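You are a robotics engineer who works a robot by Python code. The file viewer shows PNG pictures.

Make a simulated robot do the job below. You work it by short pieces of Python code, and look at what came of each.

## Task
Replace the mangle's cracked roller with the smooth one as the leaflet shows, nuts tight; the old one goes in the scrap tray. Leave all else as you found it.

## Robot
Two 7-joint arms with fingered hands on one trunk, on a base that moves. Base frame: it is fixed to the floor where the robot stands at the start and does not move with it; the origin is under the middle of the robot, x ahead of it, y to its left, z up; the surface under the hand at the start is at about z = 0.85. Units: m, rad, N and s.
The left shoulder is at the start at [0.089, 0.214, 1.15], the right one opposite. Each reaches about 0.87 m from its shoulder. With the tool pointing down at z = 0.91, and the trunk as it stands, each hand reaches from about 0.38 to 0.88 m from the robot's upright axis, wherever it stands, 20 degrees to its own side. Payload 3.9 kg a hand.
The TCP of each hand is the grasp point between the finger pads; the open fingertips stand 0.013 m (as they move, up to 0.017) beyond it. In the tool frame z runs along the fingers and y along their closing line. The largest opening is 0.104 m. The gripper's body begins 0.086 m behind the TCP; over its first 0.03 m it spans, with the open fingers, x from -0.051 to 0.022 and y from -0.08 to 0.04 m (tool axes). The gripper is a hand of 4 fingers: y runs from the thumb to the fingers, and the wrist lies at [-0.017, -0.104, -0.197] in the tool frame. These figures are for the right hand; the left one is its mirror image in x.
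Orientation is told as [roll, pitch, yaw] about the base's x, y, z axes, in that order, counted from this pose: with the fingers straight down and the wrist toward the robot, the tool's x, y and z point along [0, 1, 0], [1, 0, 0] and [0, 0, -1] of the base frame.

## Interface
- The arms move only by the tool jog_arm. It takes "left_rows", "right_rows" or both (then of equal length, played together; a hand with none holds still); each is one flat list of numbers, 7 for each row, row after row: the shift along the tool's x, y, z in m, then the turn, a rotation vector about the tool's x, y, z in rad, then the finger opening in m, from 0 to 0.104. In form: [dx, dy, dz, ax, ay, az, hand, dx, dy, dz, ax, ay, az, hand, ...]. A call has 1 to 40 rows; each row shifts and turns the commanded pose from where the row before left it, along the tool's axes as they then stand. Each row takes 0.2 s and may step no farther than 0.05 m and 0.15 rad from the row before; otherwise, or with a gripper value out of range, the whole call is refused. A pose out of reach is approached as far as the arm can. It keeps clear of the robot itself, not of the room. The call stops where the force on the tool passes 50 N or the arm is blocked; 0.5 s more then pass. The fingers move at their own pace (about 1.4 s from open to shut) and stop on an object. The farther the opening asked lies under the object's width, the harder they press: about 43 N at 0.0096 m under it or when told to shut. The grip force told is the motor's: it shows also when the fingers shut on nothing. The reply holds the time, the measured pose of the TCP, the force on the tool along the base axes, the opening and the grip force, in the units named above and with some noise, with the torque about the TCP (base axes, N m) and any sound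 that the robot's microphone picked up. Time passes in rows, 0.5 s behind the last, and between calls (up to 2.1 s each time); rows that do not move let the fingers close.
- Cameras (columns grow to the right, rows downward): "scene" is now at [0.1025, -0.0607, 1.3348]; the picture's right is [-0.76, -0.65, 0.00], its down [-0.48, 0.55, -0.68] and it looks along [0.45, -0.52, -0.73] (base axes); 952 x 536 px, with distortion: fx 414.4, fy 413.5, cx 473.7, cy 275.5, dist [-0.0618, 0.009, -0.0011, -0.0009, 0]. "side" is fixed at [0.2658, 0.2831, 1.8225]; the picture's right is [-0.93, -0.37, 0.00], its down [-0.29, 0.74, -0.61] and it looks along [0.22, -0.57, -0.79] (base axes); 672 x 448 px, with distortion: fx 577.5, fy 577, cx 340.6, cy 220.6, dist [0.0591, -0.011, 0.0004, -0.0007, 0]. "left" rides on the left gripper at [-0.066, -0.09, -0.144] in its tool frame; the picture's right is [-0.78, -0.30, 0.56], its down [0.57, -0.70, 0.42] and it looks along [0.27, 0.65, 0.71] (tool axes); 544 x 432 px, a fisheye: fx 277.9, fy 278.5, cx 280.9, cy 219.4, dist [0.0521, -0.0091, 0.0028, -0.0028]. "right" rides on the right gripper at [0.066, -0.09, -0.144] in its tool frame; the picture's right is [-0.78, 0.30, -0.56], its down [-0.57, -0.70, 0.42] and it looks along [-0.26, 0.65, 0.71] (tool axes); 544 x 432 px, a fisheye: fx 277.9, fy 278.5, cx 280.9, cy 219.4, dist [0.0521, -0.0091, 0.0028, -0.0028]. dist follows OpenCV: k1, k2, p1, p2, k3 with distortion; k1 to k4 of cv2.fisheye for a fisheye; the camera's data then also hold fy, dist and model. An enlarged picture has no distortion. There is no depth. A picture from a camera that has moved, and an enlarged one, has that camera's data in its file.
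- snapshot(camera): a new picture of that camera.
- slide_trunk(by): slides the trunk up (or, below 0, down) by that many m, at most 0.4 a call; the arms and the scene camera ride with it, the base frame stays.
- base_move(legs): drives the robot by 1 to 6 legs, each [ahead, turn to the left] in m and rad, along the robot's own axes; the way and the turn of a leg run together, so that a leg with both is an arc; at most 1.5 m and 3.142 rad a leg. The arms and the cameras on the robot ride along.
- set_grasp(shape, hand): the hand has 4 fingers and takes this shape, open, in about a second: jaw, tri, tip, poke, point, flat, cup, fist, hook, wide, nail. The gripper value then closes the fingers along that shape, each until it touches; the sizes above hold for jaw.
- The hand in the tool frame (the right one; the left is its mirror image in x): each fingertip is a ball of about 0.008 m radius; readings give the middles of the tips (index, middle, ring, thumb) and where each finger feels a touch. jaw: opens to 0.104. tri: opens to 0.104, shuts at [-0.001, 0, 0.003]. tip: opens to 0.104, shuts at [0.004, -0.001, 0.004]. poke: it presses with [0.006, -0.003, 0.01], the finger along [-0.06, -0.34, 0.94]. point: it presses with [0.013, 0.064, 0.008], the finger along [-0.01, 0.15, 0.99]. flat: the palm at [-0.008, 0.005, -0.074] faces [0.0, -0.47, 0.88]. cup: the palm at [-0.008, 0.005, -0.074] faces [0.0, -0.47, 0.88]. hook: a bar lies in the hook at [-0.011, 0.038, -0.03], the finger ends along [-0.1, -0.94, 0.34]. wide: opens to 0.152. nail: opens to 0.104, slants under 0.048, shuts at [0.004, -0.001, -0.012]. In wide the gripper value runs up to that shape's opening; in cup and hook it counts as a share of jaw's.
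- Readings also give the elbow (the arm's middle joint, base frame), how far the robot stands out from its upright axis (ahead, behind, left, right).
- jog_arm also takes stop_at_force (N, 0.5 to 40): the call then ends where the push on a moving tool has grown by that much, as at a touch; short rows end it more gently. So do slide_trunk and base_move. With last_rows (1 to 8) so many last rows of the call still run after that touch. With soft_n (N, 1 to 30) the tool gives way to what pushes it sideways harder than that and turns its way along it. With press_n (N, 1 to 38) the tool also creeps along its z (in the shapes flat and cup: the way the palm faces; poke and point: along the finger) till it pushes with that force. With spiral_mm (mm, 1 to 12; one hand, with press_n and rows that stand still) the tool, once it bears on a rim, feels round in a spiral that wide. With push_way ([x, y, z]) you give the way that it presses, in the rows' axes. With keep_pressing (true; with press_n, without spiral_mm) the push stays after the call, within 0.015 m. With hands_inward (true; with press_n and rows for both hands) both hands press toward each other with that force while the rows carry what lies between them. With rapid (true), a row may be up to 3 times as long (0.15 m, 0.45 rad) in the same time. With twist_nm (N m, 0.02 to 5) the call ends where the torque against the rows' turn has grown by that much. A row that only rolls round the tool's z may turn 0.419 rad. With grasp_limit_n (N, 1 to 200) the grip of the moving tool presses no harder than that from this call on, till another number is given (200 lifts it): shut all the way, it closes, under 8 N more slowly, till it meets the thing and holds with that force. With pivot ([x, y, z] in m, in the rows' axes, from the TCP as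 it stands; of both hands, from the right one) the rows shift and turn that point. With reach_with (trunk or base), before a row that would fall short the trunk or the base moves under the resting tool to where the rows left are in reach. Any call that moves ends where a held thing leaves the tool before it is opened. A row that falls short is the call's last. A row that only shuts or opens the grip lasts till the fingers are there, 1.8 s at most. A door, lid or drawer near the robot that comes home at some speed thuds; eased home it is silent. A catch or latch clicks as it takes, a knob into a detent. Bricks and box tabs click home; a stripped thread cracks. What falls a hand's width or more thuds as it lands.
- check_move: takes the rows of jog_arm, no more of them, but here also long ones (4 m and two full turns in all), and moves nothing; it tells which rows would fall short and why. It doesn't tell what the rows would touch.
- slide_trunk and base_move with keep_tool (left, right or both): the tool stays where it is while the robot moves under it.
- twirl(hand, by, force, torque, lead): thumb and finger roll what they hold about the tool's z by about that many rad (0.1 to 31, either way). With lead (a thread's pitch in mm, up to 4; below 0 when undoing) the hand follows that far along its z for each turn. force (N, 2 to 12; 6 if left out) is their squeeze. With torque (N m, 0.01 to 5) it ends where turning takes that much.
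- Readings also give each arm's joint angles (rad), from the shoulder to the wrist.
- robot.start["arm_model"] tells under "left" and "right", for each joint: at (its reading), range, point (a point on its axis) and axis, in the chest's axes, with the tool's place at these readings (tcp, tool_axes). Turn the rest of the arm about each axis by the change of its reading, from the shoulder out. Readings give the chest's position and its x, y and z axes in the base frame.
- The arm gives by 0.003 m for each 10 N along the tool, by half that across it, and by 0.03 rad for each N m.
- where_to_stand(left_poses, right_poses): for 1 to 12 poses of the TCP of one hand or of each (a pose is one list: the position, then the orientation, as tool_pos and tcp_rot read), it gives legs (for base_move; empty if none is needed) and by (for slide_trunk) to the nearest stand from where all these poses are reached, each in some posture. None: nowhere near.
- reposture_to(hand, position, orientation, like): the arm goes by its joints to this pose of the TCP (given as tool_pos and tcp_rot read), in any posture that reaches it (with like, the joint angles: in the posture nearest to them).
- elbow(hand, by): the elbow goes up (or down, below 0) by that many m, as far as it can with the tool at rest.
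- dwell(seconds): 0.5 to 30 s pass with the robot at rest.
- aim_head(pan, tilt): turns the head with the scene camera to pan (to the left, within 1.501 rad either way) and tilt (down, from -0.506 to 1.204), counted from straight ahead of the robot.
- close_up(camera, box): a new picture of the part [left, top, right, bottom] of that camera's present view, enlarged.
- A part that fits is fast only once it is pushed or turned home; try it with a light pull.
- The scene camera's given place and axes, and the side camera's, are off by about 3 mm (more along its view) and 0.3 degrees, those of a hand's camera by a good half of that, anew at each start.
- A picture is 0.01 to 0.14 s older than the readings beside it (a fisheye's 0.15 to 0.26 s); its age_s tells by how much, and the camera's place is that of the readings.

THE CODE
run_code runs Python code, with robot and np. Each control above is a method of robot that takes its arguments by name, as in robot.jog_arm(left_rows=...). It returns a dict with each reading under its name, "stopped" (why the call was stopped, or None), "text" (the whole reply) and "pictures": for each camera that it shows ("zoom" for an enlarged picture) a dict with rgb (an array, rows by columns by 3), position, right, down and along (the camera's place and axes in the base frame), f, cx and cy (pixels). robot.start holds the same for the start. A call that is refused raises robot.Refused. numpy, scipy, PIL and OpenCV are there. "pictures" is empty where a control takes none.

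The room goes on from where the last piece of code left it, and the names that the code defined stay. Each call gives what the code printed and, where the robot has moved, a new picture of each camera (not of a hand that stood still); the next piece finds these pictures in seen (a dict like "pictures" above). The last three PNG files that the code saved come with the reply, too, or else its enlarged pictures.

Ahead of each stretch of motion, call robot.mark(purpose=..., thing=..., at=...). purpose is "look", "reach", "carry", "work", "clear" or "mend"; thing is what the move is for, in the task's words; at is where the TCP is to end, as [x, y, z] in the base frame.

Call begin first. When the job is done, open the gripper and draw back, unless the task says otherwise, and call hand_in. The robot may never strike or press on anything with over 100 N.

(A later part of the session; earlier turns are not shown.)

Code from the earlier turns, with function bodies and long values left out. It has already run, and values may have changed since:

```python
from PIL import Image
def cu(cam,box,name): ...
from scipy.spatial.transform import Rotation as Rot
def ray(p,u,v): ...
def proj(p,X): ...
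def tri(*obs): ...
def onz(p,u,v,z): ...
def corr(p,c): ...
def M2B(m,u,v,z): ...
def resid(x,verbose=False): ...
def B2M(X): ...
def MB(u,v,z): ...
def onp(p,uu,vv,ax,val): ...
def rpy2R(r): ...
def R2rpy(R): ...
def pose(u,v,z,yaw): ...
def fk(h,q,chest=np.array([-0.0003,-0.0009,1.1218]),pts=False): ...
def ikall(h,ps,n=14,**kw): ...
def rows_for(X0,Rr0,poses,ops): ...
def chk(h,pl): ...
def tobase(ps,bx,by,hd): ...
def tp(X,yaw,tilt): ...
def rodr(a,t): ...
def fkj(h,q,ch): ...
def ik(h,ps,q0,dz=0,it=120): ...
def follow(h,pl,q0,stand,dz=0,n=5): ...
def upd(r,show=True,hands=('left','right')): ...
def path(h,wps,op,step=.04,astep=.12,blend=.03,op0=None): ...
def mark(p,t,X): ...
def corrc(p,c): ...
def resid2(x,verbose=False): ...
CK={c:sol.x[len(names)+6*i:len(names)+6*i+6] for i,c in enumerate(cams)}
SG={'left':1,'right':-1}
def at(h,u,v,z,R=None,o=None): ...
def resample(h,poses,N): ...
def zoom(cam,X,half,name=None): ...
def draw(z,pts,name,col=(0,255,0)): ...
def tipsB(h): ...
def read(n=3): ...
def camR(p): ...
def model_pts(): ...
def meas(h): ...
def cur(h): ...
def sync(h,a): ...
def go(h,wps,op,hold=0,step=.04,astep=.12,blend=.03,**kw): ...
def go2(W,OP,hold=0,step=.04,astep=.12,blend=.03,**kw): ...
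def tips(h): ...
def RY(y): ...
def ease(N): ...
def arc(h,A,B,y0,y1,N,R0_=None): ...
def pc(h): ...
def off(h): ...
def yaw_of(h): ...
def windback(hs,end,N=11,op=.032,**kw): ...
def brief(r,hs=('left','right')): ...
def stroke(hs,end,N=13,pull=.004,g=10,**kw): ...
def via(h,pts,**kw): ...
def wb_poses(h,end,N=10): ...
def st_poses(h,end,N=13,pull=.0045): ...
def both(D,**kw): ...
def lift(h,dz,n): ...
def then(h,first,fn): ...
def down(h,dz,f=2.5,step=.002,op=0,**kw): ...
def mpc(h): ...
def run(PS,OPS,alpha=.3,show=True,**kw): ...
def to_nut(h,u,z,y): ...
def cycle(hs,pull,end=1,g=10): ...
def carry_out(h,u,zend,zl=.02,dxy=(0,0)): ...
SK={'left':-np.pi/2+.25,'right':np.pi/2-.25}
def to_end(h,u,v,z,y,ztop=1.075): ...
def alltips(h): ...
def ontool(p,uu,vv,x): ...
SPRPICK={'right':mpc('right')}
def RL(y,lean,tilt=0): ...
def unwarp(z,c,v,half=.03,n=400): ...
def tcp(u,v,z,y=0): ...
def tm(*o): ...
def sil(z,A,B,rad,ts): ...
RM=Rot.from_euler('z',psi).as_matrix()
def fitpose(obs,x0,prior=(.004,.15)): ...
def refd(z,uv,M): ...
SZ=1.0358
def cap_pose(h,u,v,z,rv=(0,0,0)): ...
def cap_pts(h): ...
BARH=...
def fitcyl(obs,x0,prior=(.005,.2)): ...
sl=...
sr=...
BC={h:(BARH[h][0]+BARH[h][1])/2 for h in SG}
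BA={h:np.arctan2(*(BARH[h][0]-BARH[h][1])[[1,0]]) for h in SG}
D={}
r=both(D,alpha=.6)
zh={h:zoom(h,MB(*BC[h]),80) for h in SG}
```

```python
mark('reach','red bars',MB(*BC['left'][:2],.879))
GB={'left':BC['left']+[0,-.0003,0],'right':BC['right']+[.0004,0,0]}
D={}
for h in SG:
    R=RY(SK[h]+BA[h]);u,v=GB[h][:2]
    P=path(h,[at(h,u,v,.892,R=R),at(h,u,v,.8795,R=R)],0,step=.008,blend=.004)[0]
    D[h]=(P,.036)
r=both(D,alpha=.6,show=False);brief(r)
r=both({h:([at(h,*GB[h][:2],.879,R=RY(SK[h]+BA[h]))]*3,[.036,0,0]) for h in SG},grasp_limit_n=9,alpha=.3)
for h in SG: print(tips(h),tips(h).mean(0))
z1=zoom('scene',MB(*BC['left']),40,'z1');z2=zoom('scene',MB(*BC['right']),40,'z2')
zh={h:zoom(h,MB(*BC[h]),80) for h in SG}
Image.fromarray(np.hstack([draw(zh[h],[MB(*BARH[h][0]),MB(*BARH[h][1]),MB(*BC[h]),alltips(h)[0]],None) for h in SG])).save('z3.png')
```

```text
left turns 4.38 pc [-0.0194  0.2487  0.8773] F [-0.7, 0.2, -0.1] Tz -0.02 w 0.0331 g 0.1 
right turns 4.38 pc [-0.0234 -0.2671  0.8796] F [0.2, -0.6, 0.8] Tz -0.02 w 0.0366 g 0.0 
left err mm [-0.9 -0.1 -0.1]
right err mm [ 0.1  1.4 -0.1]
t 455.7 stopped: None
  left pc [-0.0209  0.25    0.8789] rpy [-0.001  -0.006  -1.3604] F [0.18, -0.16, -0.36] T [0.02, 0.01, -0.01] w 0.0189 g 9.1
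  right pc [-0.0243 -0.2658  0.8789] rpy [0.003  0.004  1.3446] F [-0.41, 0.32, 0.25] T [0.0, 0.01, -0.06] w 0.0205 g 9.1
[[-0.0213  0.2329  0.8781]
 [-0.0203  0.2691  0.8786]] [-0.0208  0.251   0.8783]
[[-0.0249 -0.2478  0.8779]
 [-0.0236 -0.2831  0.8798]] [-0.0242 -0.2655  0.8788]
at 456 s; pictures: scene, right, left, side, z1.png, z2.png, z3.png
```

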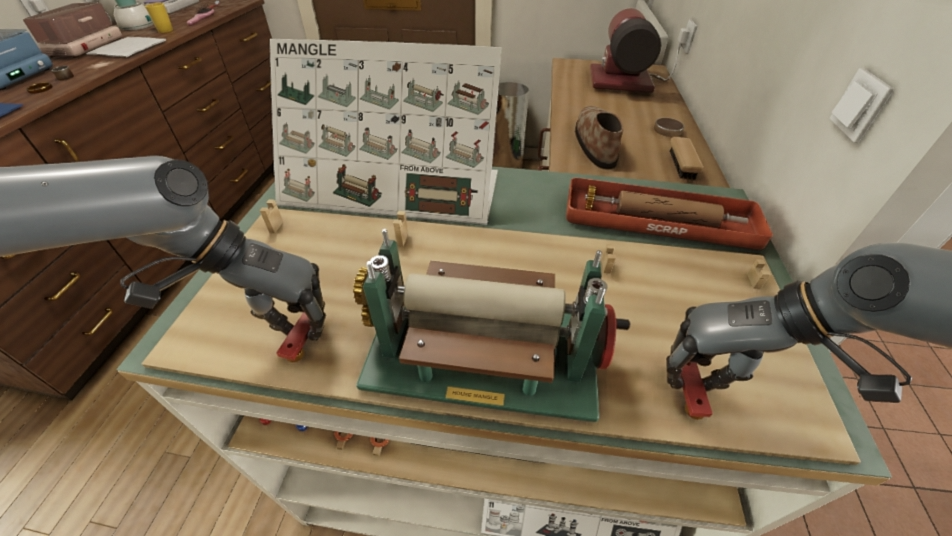

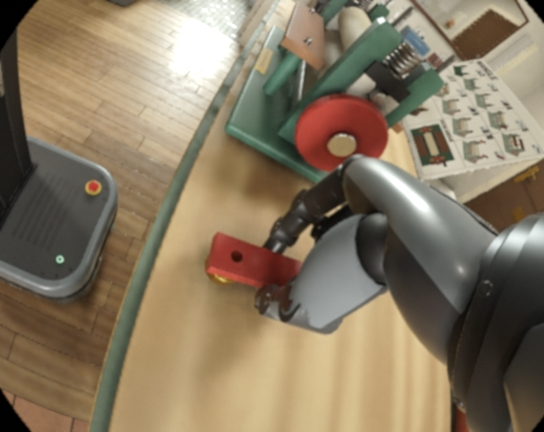

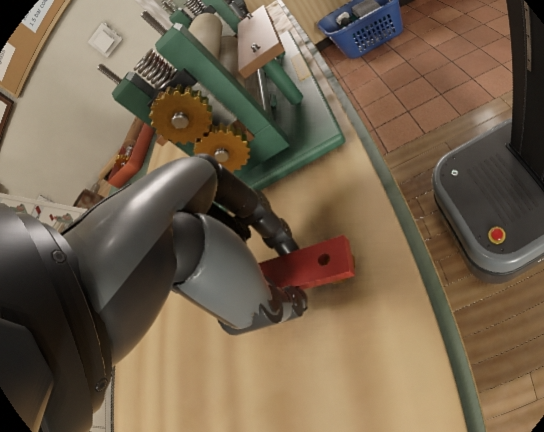

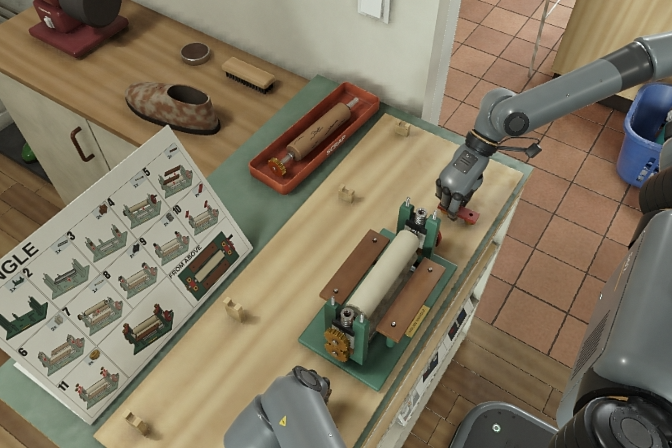

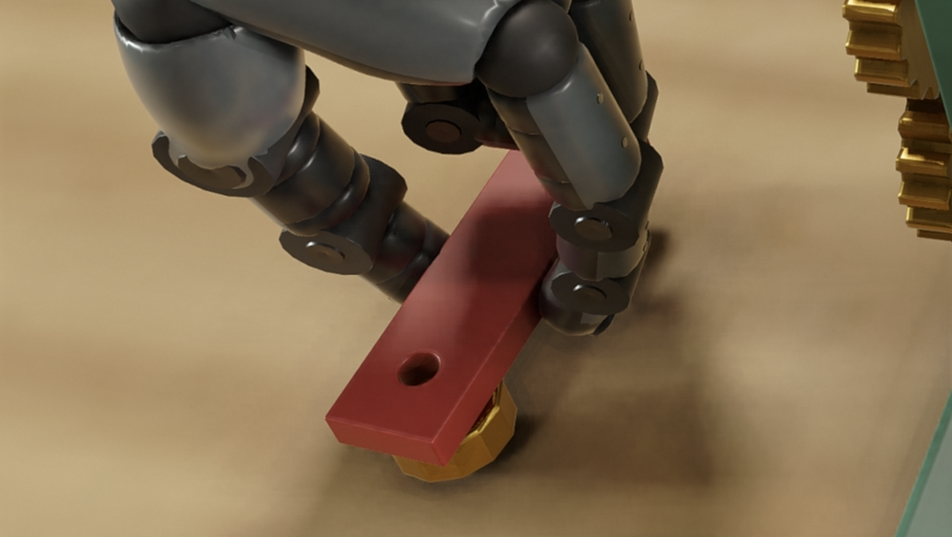

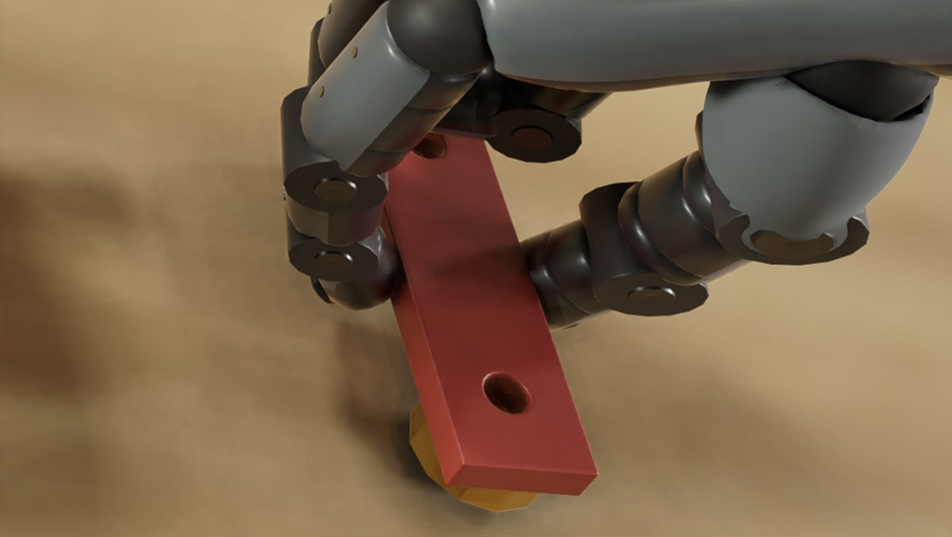

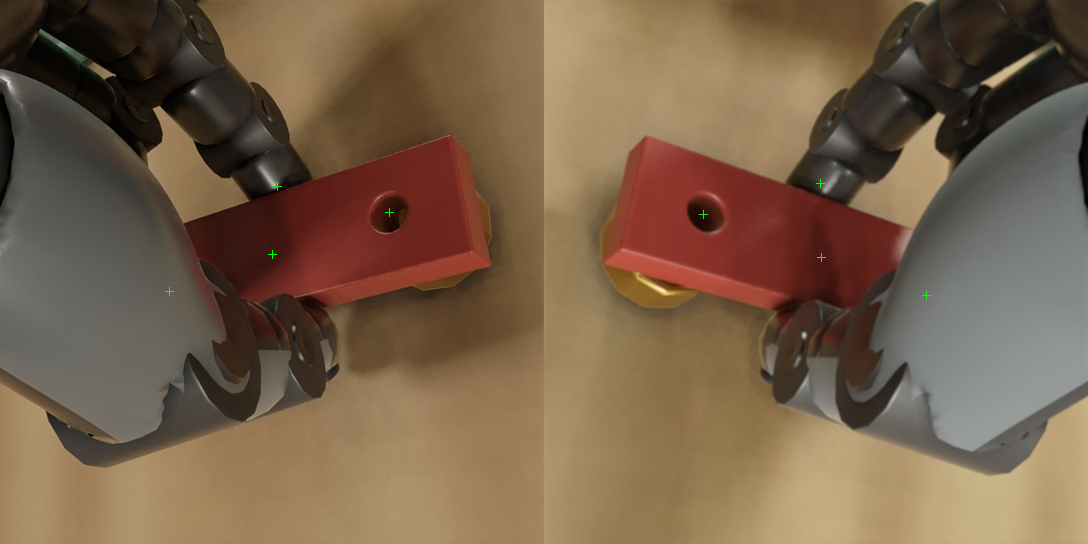

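```python
mark('carry','red bars',MB(0,.12,1.0175))
D={}
for h in SG:
    P=to_end(h,0,SG[h]*.12,1.050,SK[h],ztop=1.072)
    D[h]=(P+[P[-1]]*2,0)
r=both(D,alpha=.6,grasp_limit_n=9)
for h in SG: print(tips(h),tips(h).mean(0))
zs={'left':zoom('scene',MB(0,.12,1.04),45,'z1'),'right':zoom('scene',MB(0,-.12,1.04),45,'z2')}
zh={h:zoom(h,MB(-.012,SG[h]*.12,1.04),70) for h in SG}
Image.fromarray(np.hstack([zh['left']['rgb'],zh['right']['rgb']])).save('z3.png')
```

```text
left err mm [-2.8  0.2 -1.1]
right err mm [0.3 2.8 0.5]
t 458.6 stopped: None
  left pc [-0.0028  0.1202  1.0489] rpy [-0.001   0.     -1.3254] F [-0.23, -0.02, -0.82] T [0.0, -0.01, 0.0] w 0.0191 g 9.2
  right pc [ 0.0003 -0.1172  1.0505] rpy [0.001  0.001  1.3176] F [-0.16, 0.22, -1.59] T [0.01, 0.01, 0.03] w 0.0187 g 8.9
[[-0.0026  0.1032  1.048 ]
 [-0.0031  0.1384  1.0483]] [-0.0028  0.1208  1.0482]
[[ 0.0002 -0.0992  1.0495]
 [ 0.0013 -0.1356  1.0509]] [ 0.0008 -0.1174  1.0502]
at 459 s; pictures: scene, right, left, side, z1.png, z2.png, z3.png
```

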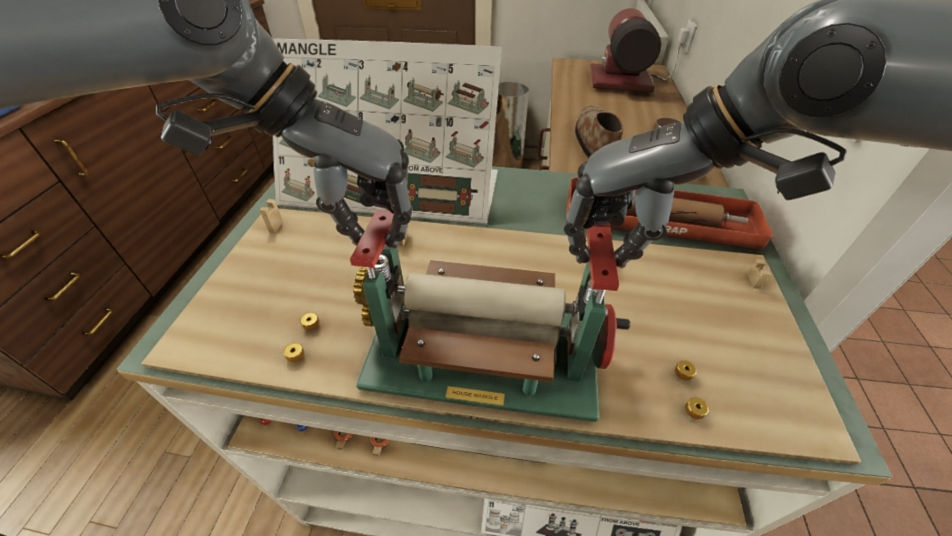

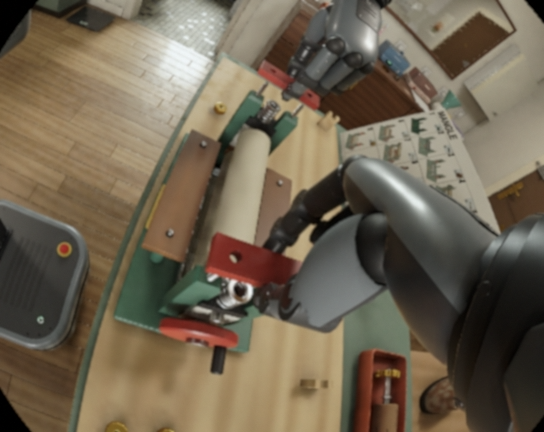

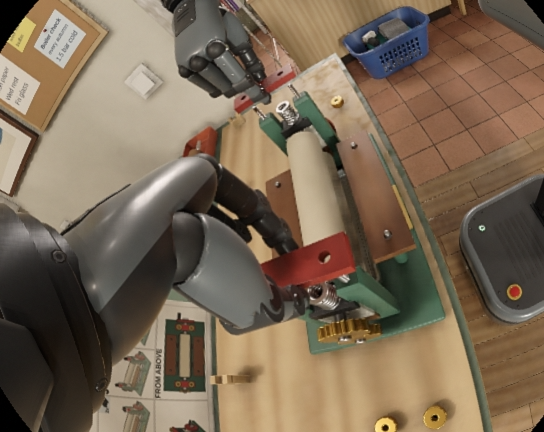

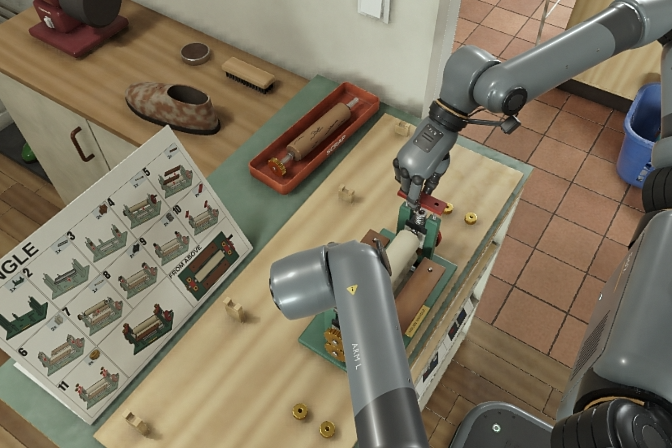

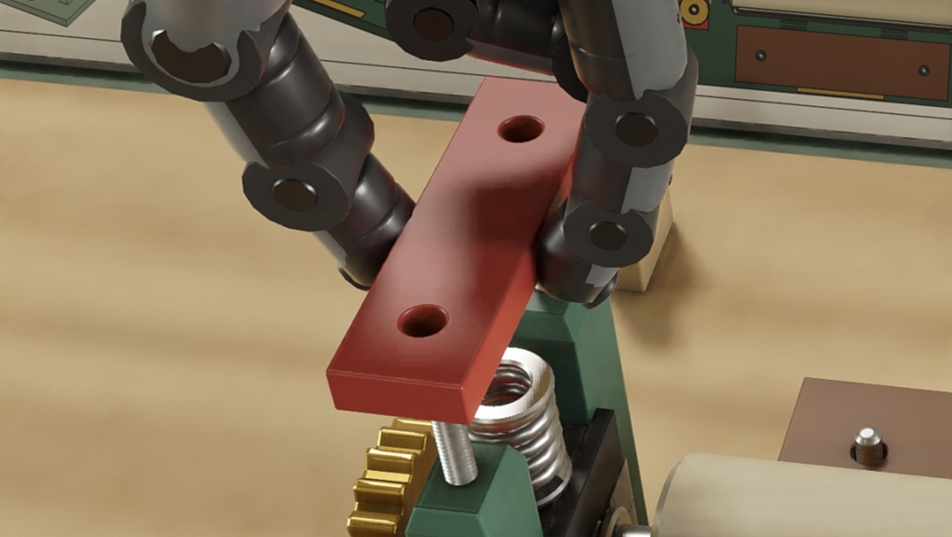

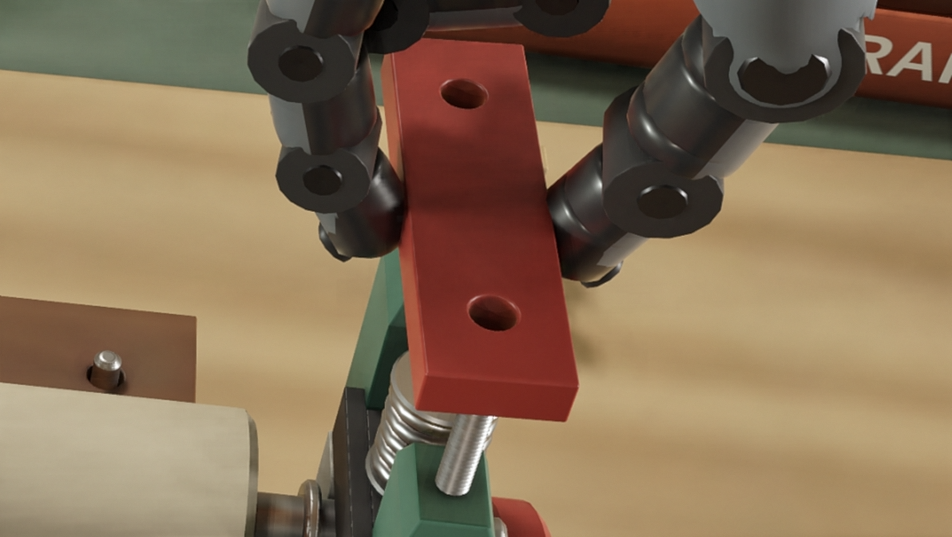

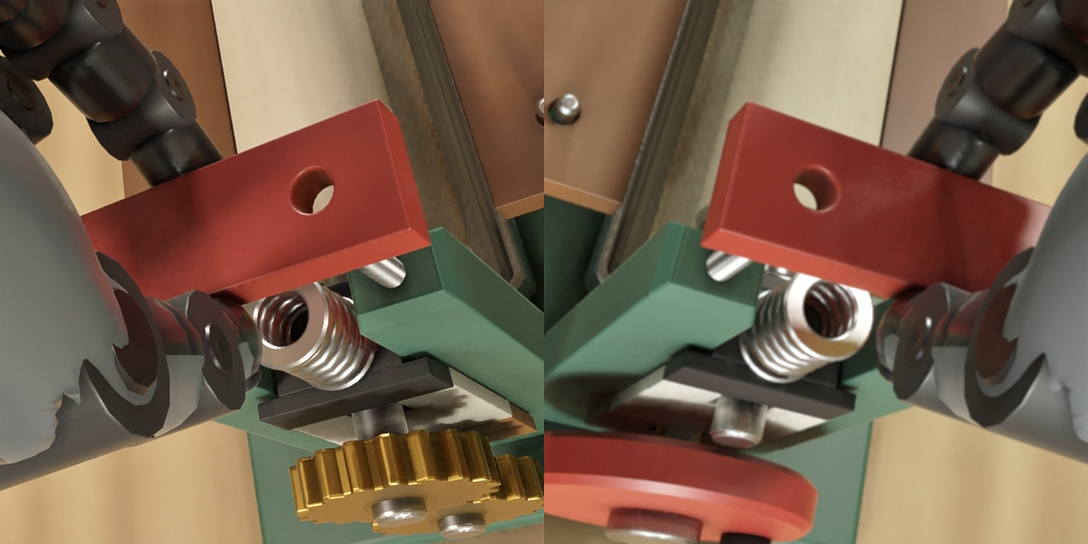

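```python
def shf(z,d):
    q=dict(z);q['cx']=z['cx']+d[0];q['cy']=z['cy']+d[1];return q
BL,BW,BT=.0415,.0117,-.0085
a=shf(zs['left'],(3.9,-1.8));b=shf(zs['right'],(-.7,-1.1))
oa=[(a,(.027,0,0),(520,128)),(a,(-.027,0,0),(422,320)),(a,(-BL,BW,0),(327,372)),(a,(-BL,-BW,0),(464,388)),(a,(-BL,BW,BT),(335,408)),(a,(-BL,-BW,BT),(469,424)),(a,(BL,BW,0),(484,77))]
ob=[(b,(.027,0,0),(464,94)),(b,(-.027,0,0),(493,313)),(b,(-BL,BW,0),(426,376)),(b,(-BL,-BW,0),(578,386)),(b,(-BL,BW,BT),(414,409)),(b,(-BL,-BW,BT),(566,421)),(b,(BL,-BW,0),(523,44))]
print(fitpose(oa,[-.002,.12,1.053,0,0,0],prior=(.002,.1)));print(fitpose(ob,[0,-.118,1.054,0,0,0],prior=(.002,.1)))
ha,hb=zh['left'],zh['right']
oa2=oa+[(ha,(-.027,0,0),(311,190)),(ha,(-BL,-BW,0),(378,99)),(ha,(-BL,BW,0),(412,229)),(ha,(-BL,BW,BT),(431,245))]
ob2=ob+[(hb,(-.027,0,0),(815-544,189)),(hb,(-BL,BW,0),(749-544,101)),(hb,(-BL,-BW,0),(719-544,229)),(hb,(-BL,-BW,BT),(701-544,245))]
bl,e=fitpose(oa2,[-.002,.12,1.053,0,0,0],prior=(.003,.1));print(bl,e);br,e=fitpose(ob2,[0,-.118,1.054,0,0,0],prior=(.003,.1));print(br,e)
zo={'left':zoom('right',MB(0,.12,1.035),45),'right':zoom('left',MB(0,-.12,1.035),45)}
def barpts(x): 
    R=Rot.from_rotvec(x[3:]).as_matrix();return [MB(*(x[:3]+R@np.array(p))) for p in [(su*BL,sv*BW,t) for su in(1,-1) for sv in(1,-1) for t in (0,BT)]]
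Image.fromarray(np.hstack([draw(zo[h],barpts(x)+[MB(su*.027,SG[h]*.12,SZ) for su in(1,-1)],None) for h,x in(('left',bl),('right',br))])).save('z3.png')
draw(a,barpts(bl)+[MB(-.027,.12,1.0134)],'z1');draw(b,barpts(br)+[MB(-.027,-.12,1.0134)],'z2');
```

```text
(array([-0.002 ,  0.119 ,  1.0534,  0.0173,  0.0044, -0.0041]), 0.1389353921317948)
(array([ 0.001 , -0.1171,  1.0554, -0.0219, -0.0231,  0.0263]), 0.09834288106363234)
[-0.003   0.1185  1.0544  0.0112  0.0063 -0.0039] 0.14797464919136563
[ 0.0017 -0.117   1.0551 -0.0436 -0.0118  0.0195] 0.5612757281951327
at 459 s; pictures: z3.png, z1.png, z2.png
```

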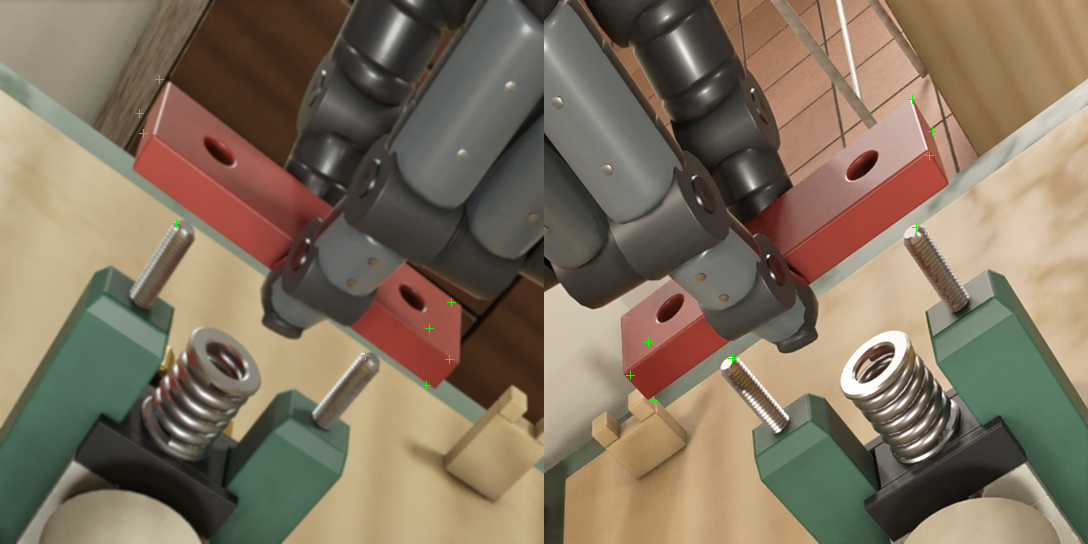

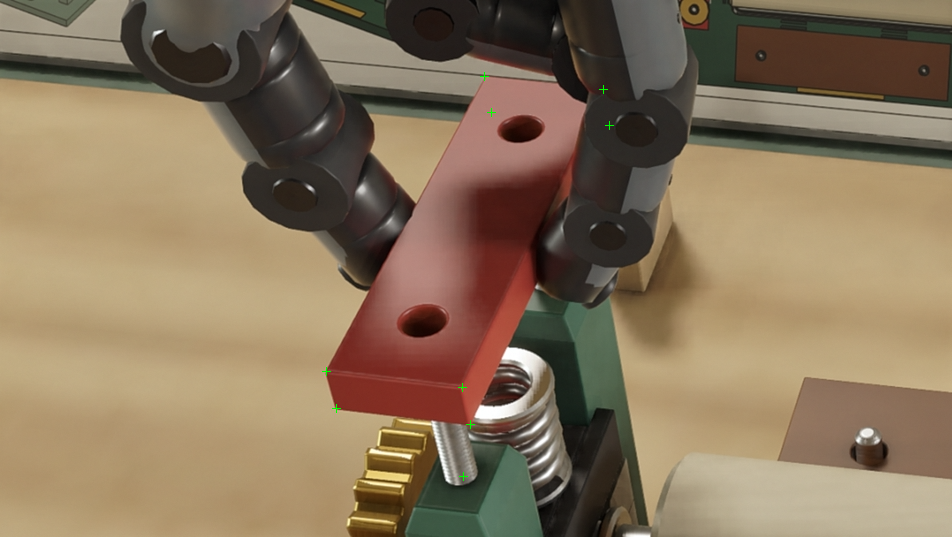

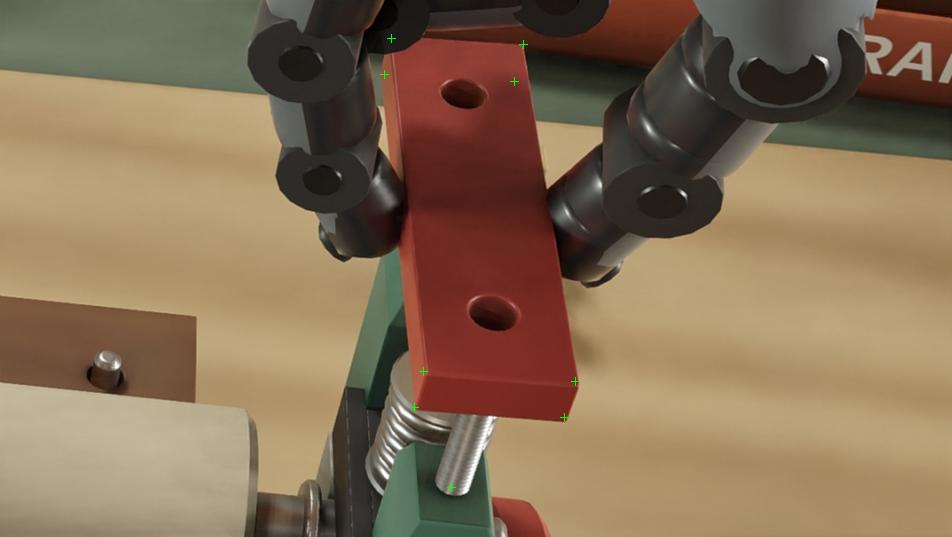

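```python
def ref2(z,prs):
    d=np.mean([np.array(uv,float)-proj(z,MB(*M))[0] for uv,M in prs],0);print('  shift',[np.round(np.array(uv,float)-proj(z,MB(*M))[0],1) for uv,M in prs]);return shf(z,d)
ca=ref2(zo['left'],[((183,226),(-.027,.12,SZ)),((368,359),(.027,.12,SZ))]);cb=ref2(zo['right'],[((369,231),(-.027,-.12,SZ)),((185,362),(.027,-.12,SZ))])
oa3=oa+[(ca,(-.027,0,0),(220,150)),(ca,(.027,0,0),(412,297)),(ca,(-BL,BW,0),(170,81)),(ca,(-BL,-BW,0),(152,137)),(ca,(-BL,-BW,BT),(133,168)),(ca,(BL,BW,0),(461,306)),(ca,(BL,-BW,0),(458,361)),(ca,(BL,-BW,BT),(435,388))]
ob3=ob+[(cb,(-.027,0,0),(318,165)),(cb,(.027,0,0),(125,309)),(cb,(-BL,-BW,0),(370,100)),(cb,(-BL,BW,0),(384,156)),(cb,(-BL,BW,BT),(403,183)),(cb,(BL,-BW,0),(78,318)),(cb,(BL,BW,0),(81,373))]
bl,e=fitpose(oa3,[-.002,.12,1.053,0,0,0],prior=(.003,.1));print(bl,e);br,e=fitpose(ob3,[0,-.118,1.054,0,0,0],prior=(.003,.1));print(br,e)
```

```text
shift [array([6.5, 3.2]), array([3. , 3.8])]
  shift [array([-2.8,  4.5]), array([-2.6,  3.6])]
[-0.0022  0.1188  1.0546 -0.0009  0.0006 -0.0062] 0.37434071647029005
[ 0.0008 -0.117   1.0558 -0.012  -0.0246  0.0274] 0.2429902457878175
at 459 s; pictures: none, as the robot has not moved
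```

```python
BARIN={}
bl[3:]=[.005,0,-.005]
for h,c in (('left',bl),('right',br)):
    X,R=meas(h);Rc=RM@Rot.from_rotvec(c[3:]).as_matrix();Xc=MB(*c[:3])
    BARIN[h]=(R.T@(Xc-X),R.T@Rc)
def obj_pose(IN,h,u,v,z,rv=(0,0,0)):
    p,Rr=IN[h];R=RM@Rot.from_rotvec(rv).as_matrix()@Rr.T
    return (MB(u,v,z)-R@p,R)
def obj_now(IN,h):
    X,R=meas(h);p,Rr=IN[h];return B2M(X+R@p),Rot.from_matrix(RM.T@R@Rr).as_rotvec()
mark('carry','red bars',MB(0,.12,1.0175))
D={}
for h in SG:
    P=path(h,[obj_pose(BARIN,h,0,SG[h]*.12,1.0485)],0,step=.003,astep=.03)[0]
    D[h]=(P+[P[-1]],0)
r=both(D,alpha=.6,stop_at_force=2.5)
for h in SG: print(h,*obj_now(BARIN,h))
```

```text
left err mm [ 1.5 -1.   0.1]
right err mm [ 2.8 -1.4  0.4]
t 459.9 stopped: None
  left pc [0.0009 0.1204 1.0429] rpy [-0.003  -0.006  -1.3204] F [-0.2, 1.4, -1.5] T [-0.01, 0.01, -0.01] w 0.0191 g 9.1
  right pc [ 0.0022 -0.1215  1.0436] rpy [ 0.025  -0.004   1.2896] F [-0.1, 0.6, -1.1] T [0.0, 0.0, -0.01] w 0.0187 g 8.8
left [0.0015 0.119  1.0486] [-0.0013  0.0005 -0.    ]
right [ 0.0028 -0.1214  1.0489] [-0.0009 -0.0028 -0.0006]
at 460 s; pictures: scene, right, left, side
```

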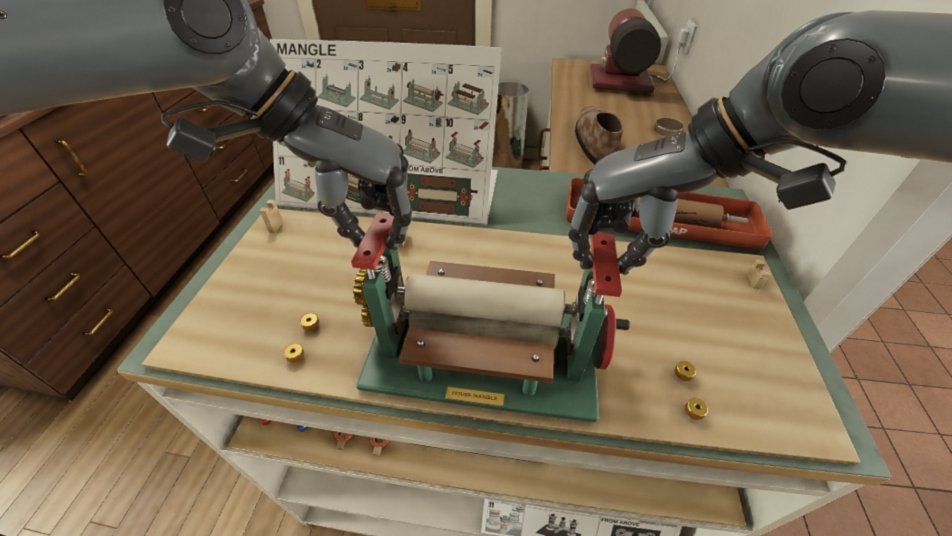

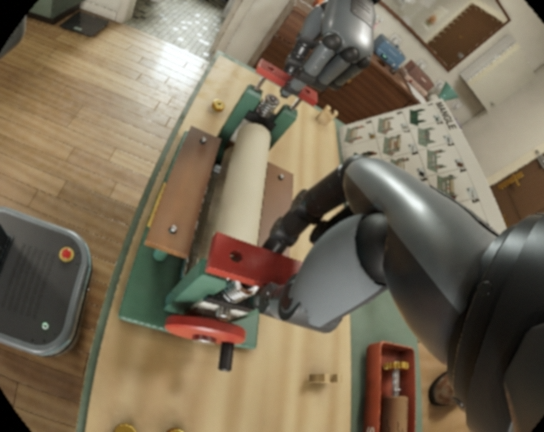

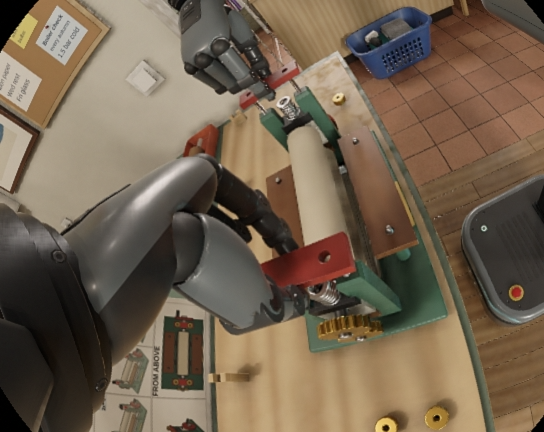

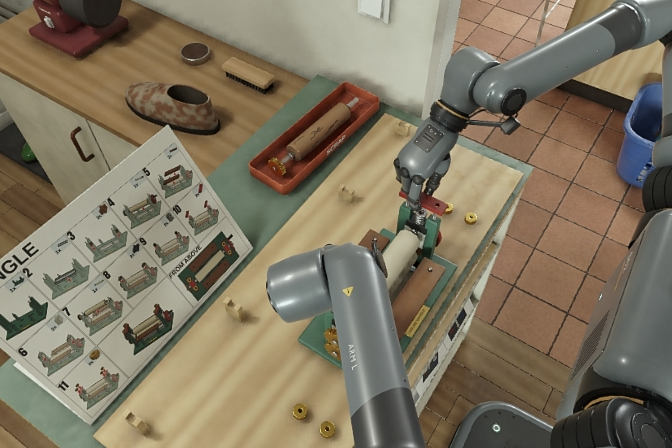

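```python
zs={'left':zoom('scene',MB(0,.12,1.04),45),'right':zoom('scene',MB(0,-.12,1.04),45)}
zo={'left':zoom('right',MB(0,.12,1.035),45),'right':zoom('left',MB(0,-.12,1.035),45)}
a=shf(zs['left'],(3.9,-1.8));b=shf(zs['right'],(-.7,-1.1))
now={h:np.r_[obj_now(BARIN,h)[0],obj_now(BARIN,h)[1]] for h in SG}
draw(a,barpts(now['left']),'z1');draw(b,barpts(now['right']),'z2')
Image.fromarray(np.hstack([draw(zo[h],barpts(now[h])+[MB(su*.027,SG[h]*.12,SZ) for su in(1,-1)],None) for h in SG])).save('z3.png')
for k in range(4):
    p=robot.snapshot(camera='right')['pictures']['right'];print(B2M(p['position']))
```

```text
[-0.0786 -0.1923  1.1925]
[-0.0786 -0.1923  1.1925]
[-0.0786 -0.1923  1.1925]
[-0.0786 -0.1923  1.1925]
at 460 s; pictures: z1.png, z2.png, z3.png
```

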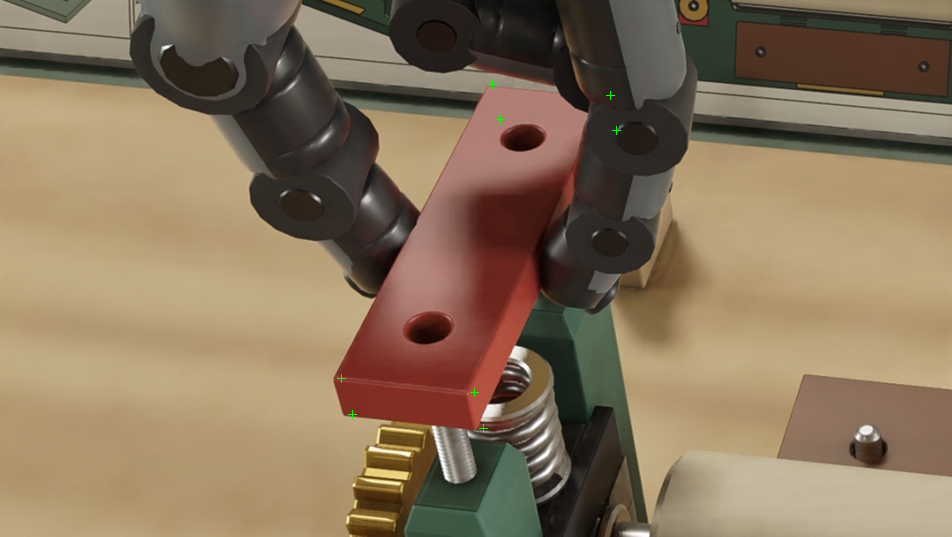

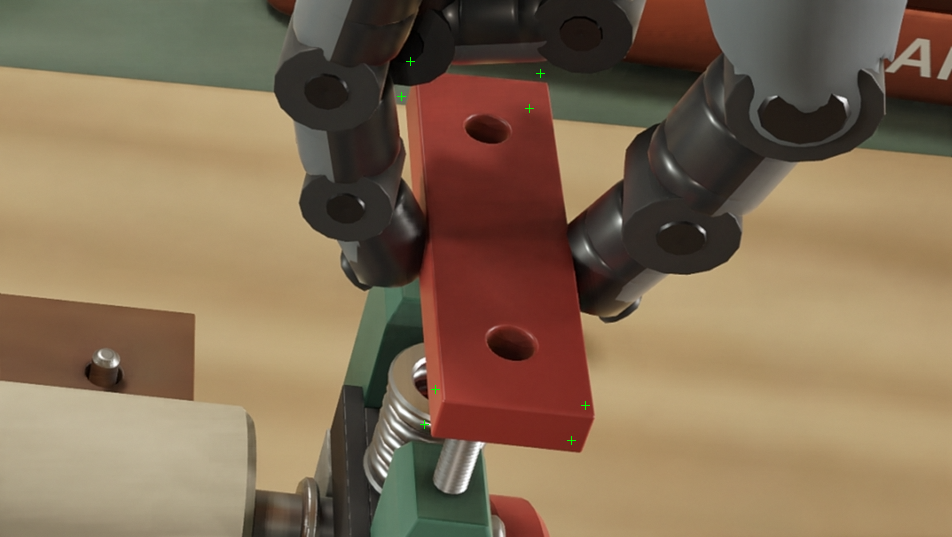

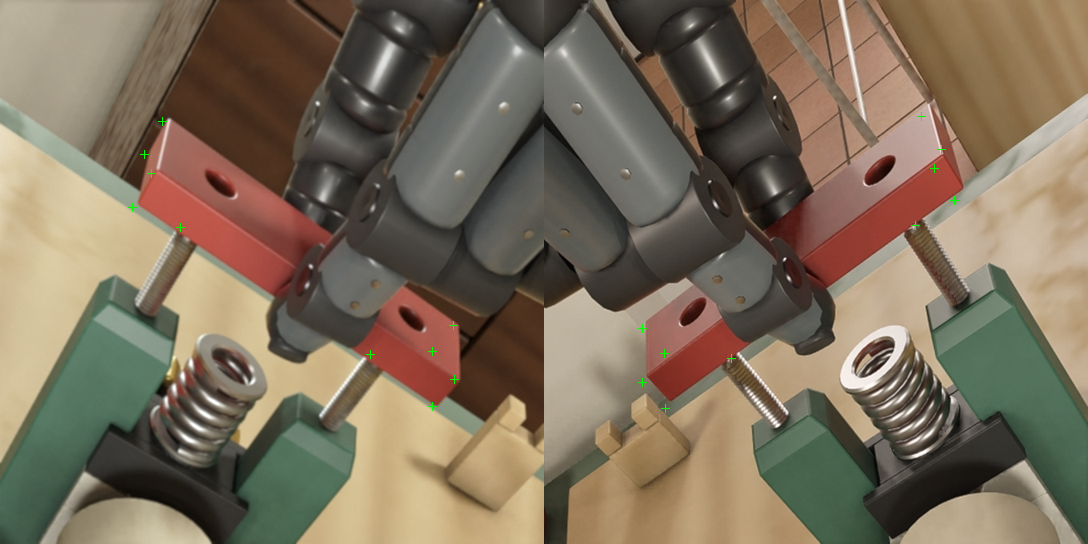

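```python
print(CK)
def campose(p):
    R=np.stack([p['right'],p['down'],p['along']],1);U,_,Vt=np.linalg.svd(R);return np.array(p['position']),U@Vt
for h in SG:
    p=robot.snapshot(camera=h)['pictures'][h];print({k:v for k,v in p.items() if k!='rgb'})
    X,R=meas(h);Xc,Rc=campose(p);print(h,'cam in tool',R.T@(Xc-X));print(R.T@Rc)
r=robot.snapshot(camera='left');print(r.keys());print(r['text'])
```

```text
{'scene': array([0.0001, 0.0002, 0.0072, 0.0009, 0.0028, 0.0026]), 'side': array([ 0.0002,  0.0011, -0.0004, -0.0032,  0.0022,  0.0023]), 'left': array([ 0.0006, -0.0002, -0.0024, -0.005 , -0.0025,  0.0004]), 'right': array([-0.0008,  0.0004, -0.0011, -0.0023,  0.0013,  0.0003])}
{'position': array([ 0.3488, -0.0374,  1.1907]), 'right': array([-0.7874,  0.2638, -0.5572]), 'down': array([ 0.5452,  0.7199, -0.4296]), 'along': array([ 0.2878, -0.642 , -0.7107]), 'f': 277.9, 'cx': 280.9, 'cy': 219.4, 'fy': 278.5, 'dist': array([ 0.0521, -0.0091,  0.0028, -0.0028]), 'model': 'fisheye', 'age_s': 0.247}
left cam in tool [-0.0663 -0.0907 -0.1451]
[[-0.7749  0.574   0.2648]
 [-0.2975 -0.7008  0.6484]
 [ 0.5577  0.4237  0.7138]]
{'position': array([ 0.271 , -0.4133,  1.1925]), 'right': array([ 0.8347, -0.115 ,  0.5385]), 'down': array([ 0.1638, -0.8818, -0.4422]), 'along': array([ 0.5257,  0.4573, -0.7172]), 'f': 277.9, 'cx': 280.9, 'cy': 219.4, 'fy': 278.5, 'dist': array([ 0.0521, -0.0091,  0.0028, -0.0028]), 'model': 'fisheye', 'age_s': 0.186}
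right cam in tool [ 0.066  -0.091  -0.1448]
[[-0.7761 -0.5723 -0.2647]
 [ 0.2957 -0.7012  0.6488]
 [-0.5569  0.4252  0.7135]]
dict_keys(['stopped', 'text', 'taken', 'pictures'])
taken
at 460 s; pictures: none, as the robot has not moved
```

```python
# fixed references learned from the earlier referenced pictures
PIN={'left':onp(oa[0][0],867,434,2,.935),'right':onp(ob[0][0],109,358,2,.935)};print(PIN)
FOOT={'left':(onp(ca,145,298,2,1.0134),onp(ca,324,420,2,1.0134)),'right':(onp(cb,957-544,302,2,1.0134),onp(cb,778-544,424,2,1.0134))};print(FOOT)
a=refd(zs['left'],(866.5,431.5),PIN['left']);b=refd(zs['right'],(107,355.5),PIN['right'])
ca2=ref2(zo['left'],[((147,306),FOOT['left'][0]),((330,421),FOOT['left'][1])]);cb2=ref2(zo['right'],[((958-544,297),FOOT['right'][0]),((778-544,419),FOOT['right'][1])])
o1=[(a,(.027,0,0),(523,137)),(a,(-.027,0,0),(428,327)),(a,(-BL,BW,0),(334,377)),(a,(-BL,-BW,0),(468,394)),(a,(-BL,BW,BT),(343,414)),(a,(-BL,-BW,BT),(476,429)),(a,(BL,BW,0),(488,87)),
 (ca2,(-.027,0,0),(221,183)),(ca2,(.027,0,0),(412,318)),(ca2,(-BL,BW,0),(169,118)),(ca2,(-BL,-BW,0),(156,172)),(ca2,(-BL,-BW,BT),(138,203)),(ca2,(BL,BW,0),(457,324)),(ca2,(BL,-BW,0),(459,378))]
o2=[(b,(.027,0,0),(487,129)),(b,(-.027,0,0),(511,343)),(b,(-BL,BW,0),(443,403)),(b,(-BL,-BW,0),(594,417)),(b,(-BL,BW,BT),(432,437)),(b,(-BL,-BW,BT),(580,452)),(b,(BL,-BW,0),(547,83)),
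 (cb2,(-.027,0,0),(880-544,169)),(cb2,(.027,0,0),(692-544,312)),(cb2,(-BL,-BW,0),(930-544,101)),(cb2,(-BL,BW,0),(944-544,157)),(cb2,(-BL,BW,BT),(963-544,188)),(cb2,(BL,-BW,0),(646-544,320)),(cb2,(BL,BW,0),(648-544,376))]
bl,e=fitpose(o1,[0,.12,1.049,0,0,0],prior=(.003,.1));print(bl,e);br,e=fitpose(o2,[0,-.12,1.049,0,0,0],prior=(.003,.1));print(br,e)
```

```text
{'left': array([0.071 , 0.0694, 0.935 ]), 'right': array([ 0.0717, -0.0663,  0.935 ])}
{'left': (array([-0.0244,  0.1242,  1.0134]), array([0.0292, 0.1233, 1.0134])), 'right': (array([-0.0258, -0.1224,  1.0134]), array([ 0.0286, -0.1222,  1.0134]))}
  ref shift px [ 3.8 -1.7]
  ref shift px [-1.1 -1. ]
  shift [array([1.1, 4.2]), array([3.8, 3. ])]
  shift [array([-0.6, -0.5]), array([-1.7, -1.5])]
[ 0.0015  0.1201  1.0491 -0.005   0.0002 -0.0024] 0.3385490218586995
[ 0.0001 -0.1224  1.049  -0.0203  0.0007  0.0019] 0.22397140484912767
at 460 s; pictures: none, as the robot has not moved
```

```python
def shifted(h,du,dv,dz):
    X,R=cur(h);return (X+RM@np.array([du,dv,dz]),R)
D={}
for h,(du,dv) in (('left',(-.0016,0)),('right',(0,.0021))):
    P=[shifted(h,du,dv,-.001),shifted(h,du,dv,-.002)]+[shifted(h,du,dv,-z) for z in (.004,.006,.008,.011,.014,.018,.022,.025,.0275)]
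    D[h]=(P,0)
r=both(D,alpha=.2,stop_at_force=3)
z1=zoom('scene',MB(0,.12,1.025),45,'z1');z2=zoom('scene',MB(0,-.12,1.025),45,'z2')
zo={'left':zoom('right',MB(0,.12,1.025),45),'right':zoom('left',MB(0,-.12,1.025),45)}
Image.fromarray(np.hstack([zo[h]['rgb'] for h in SG])).save('z3.png')
```

```text
left err mm [0.9 1.2 0.2]
right err mm [ 1.4 -3.  -0.2]
t 462.3 stopped: stopped in row 9 (left hand): the force on the tool changed by as much as was asked; the commanded pose now lies on the row's line, as far along as the tool got
  left pc [-0.0005  0.1219  1.0271] rpy [-0.005  -0.006  -1.3204] F [1.6, -0.4, -2.4] T [-0.04, 0.01, -0.02] w 0.0175 g 8.8
  right pc [ 0.0025 -0.1219  1.0247] rpy [ 0.025  -0.003   1.2896] F [0.6, 0.4, -1.7] T [-0.02, -0.02, 0.0] w 0.0187 g 8.7
at 462 s; pictures: scene, right, left, side, z1.png, z2.png, z3.png
```

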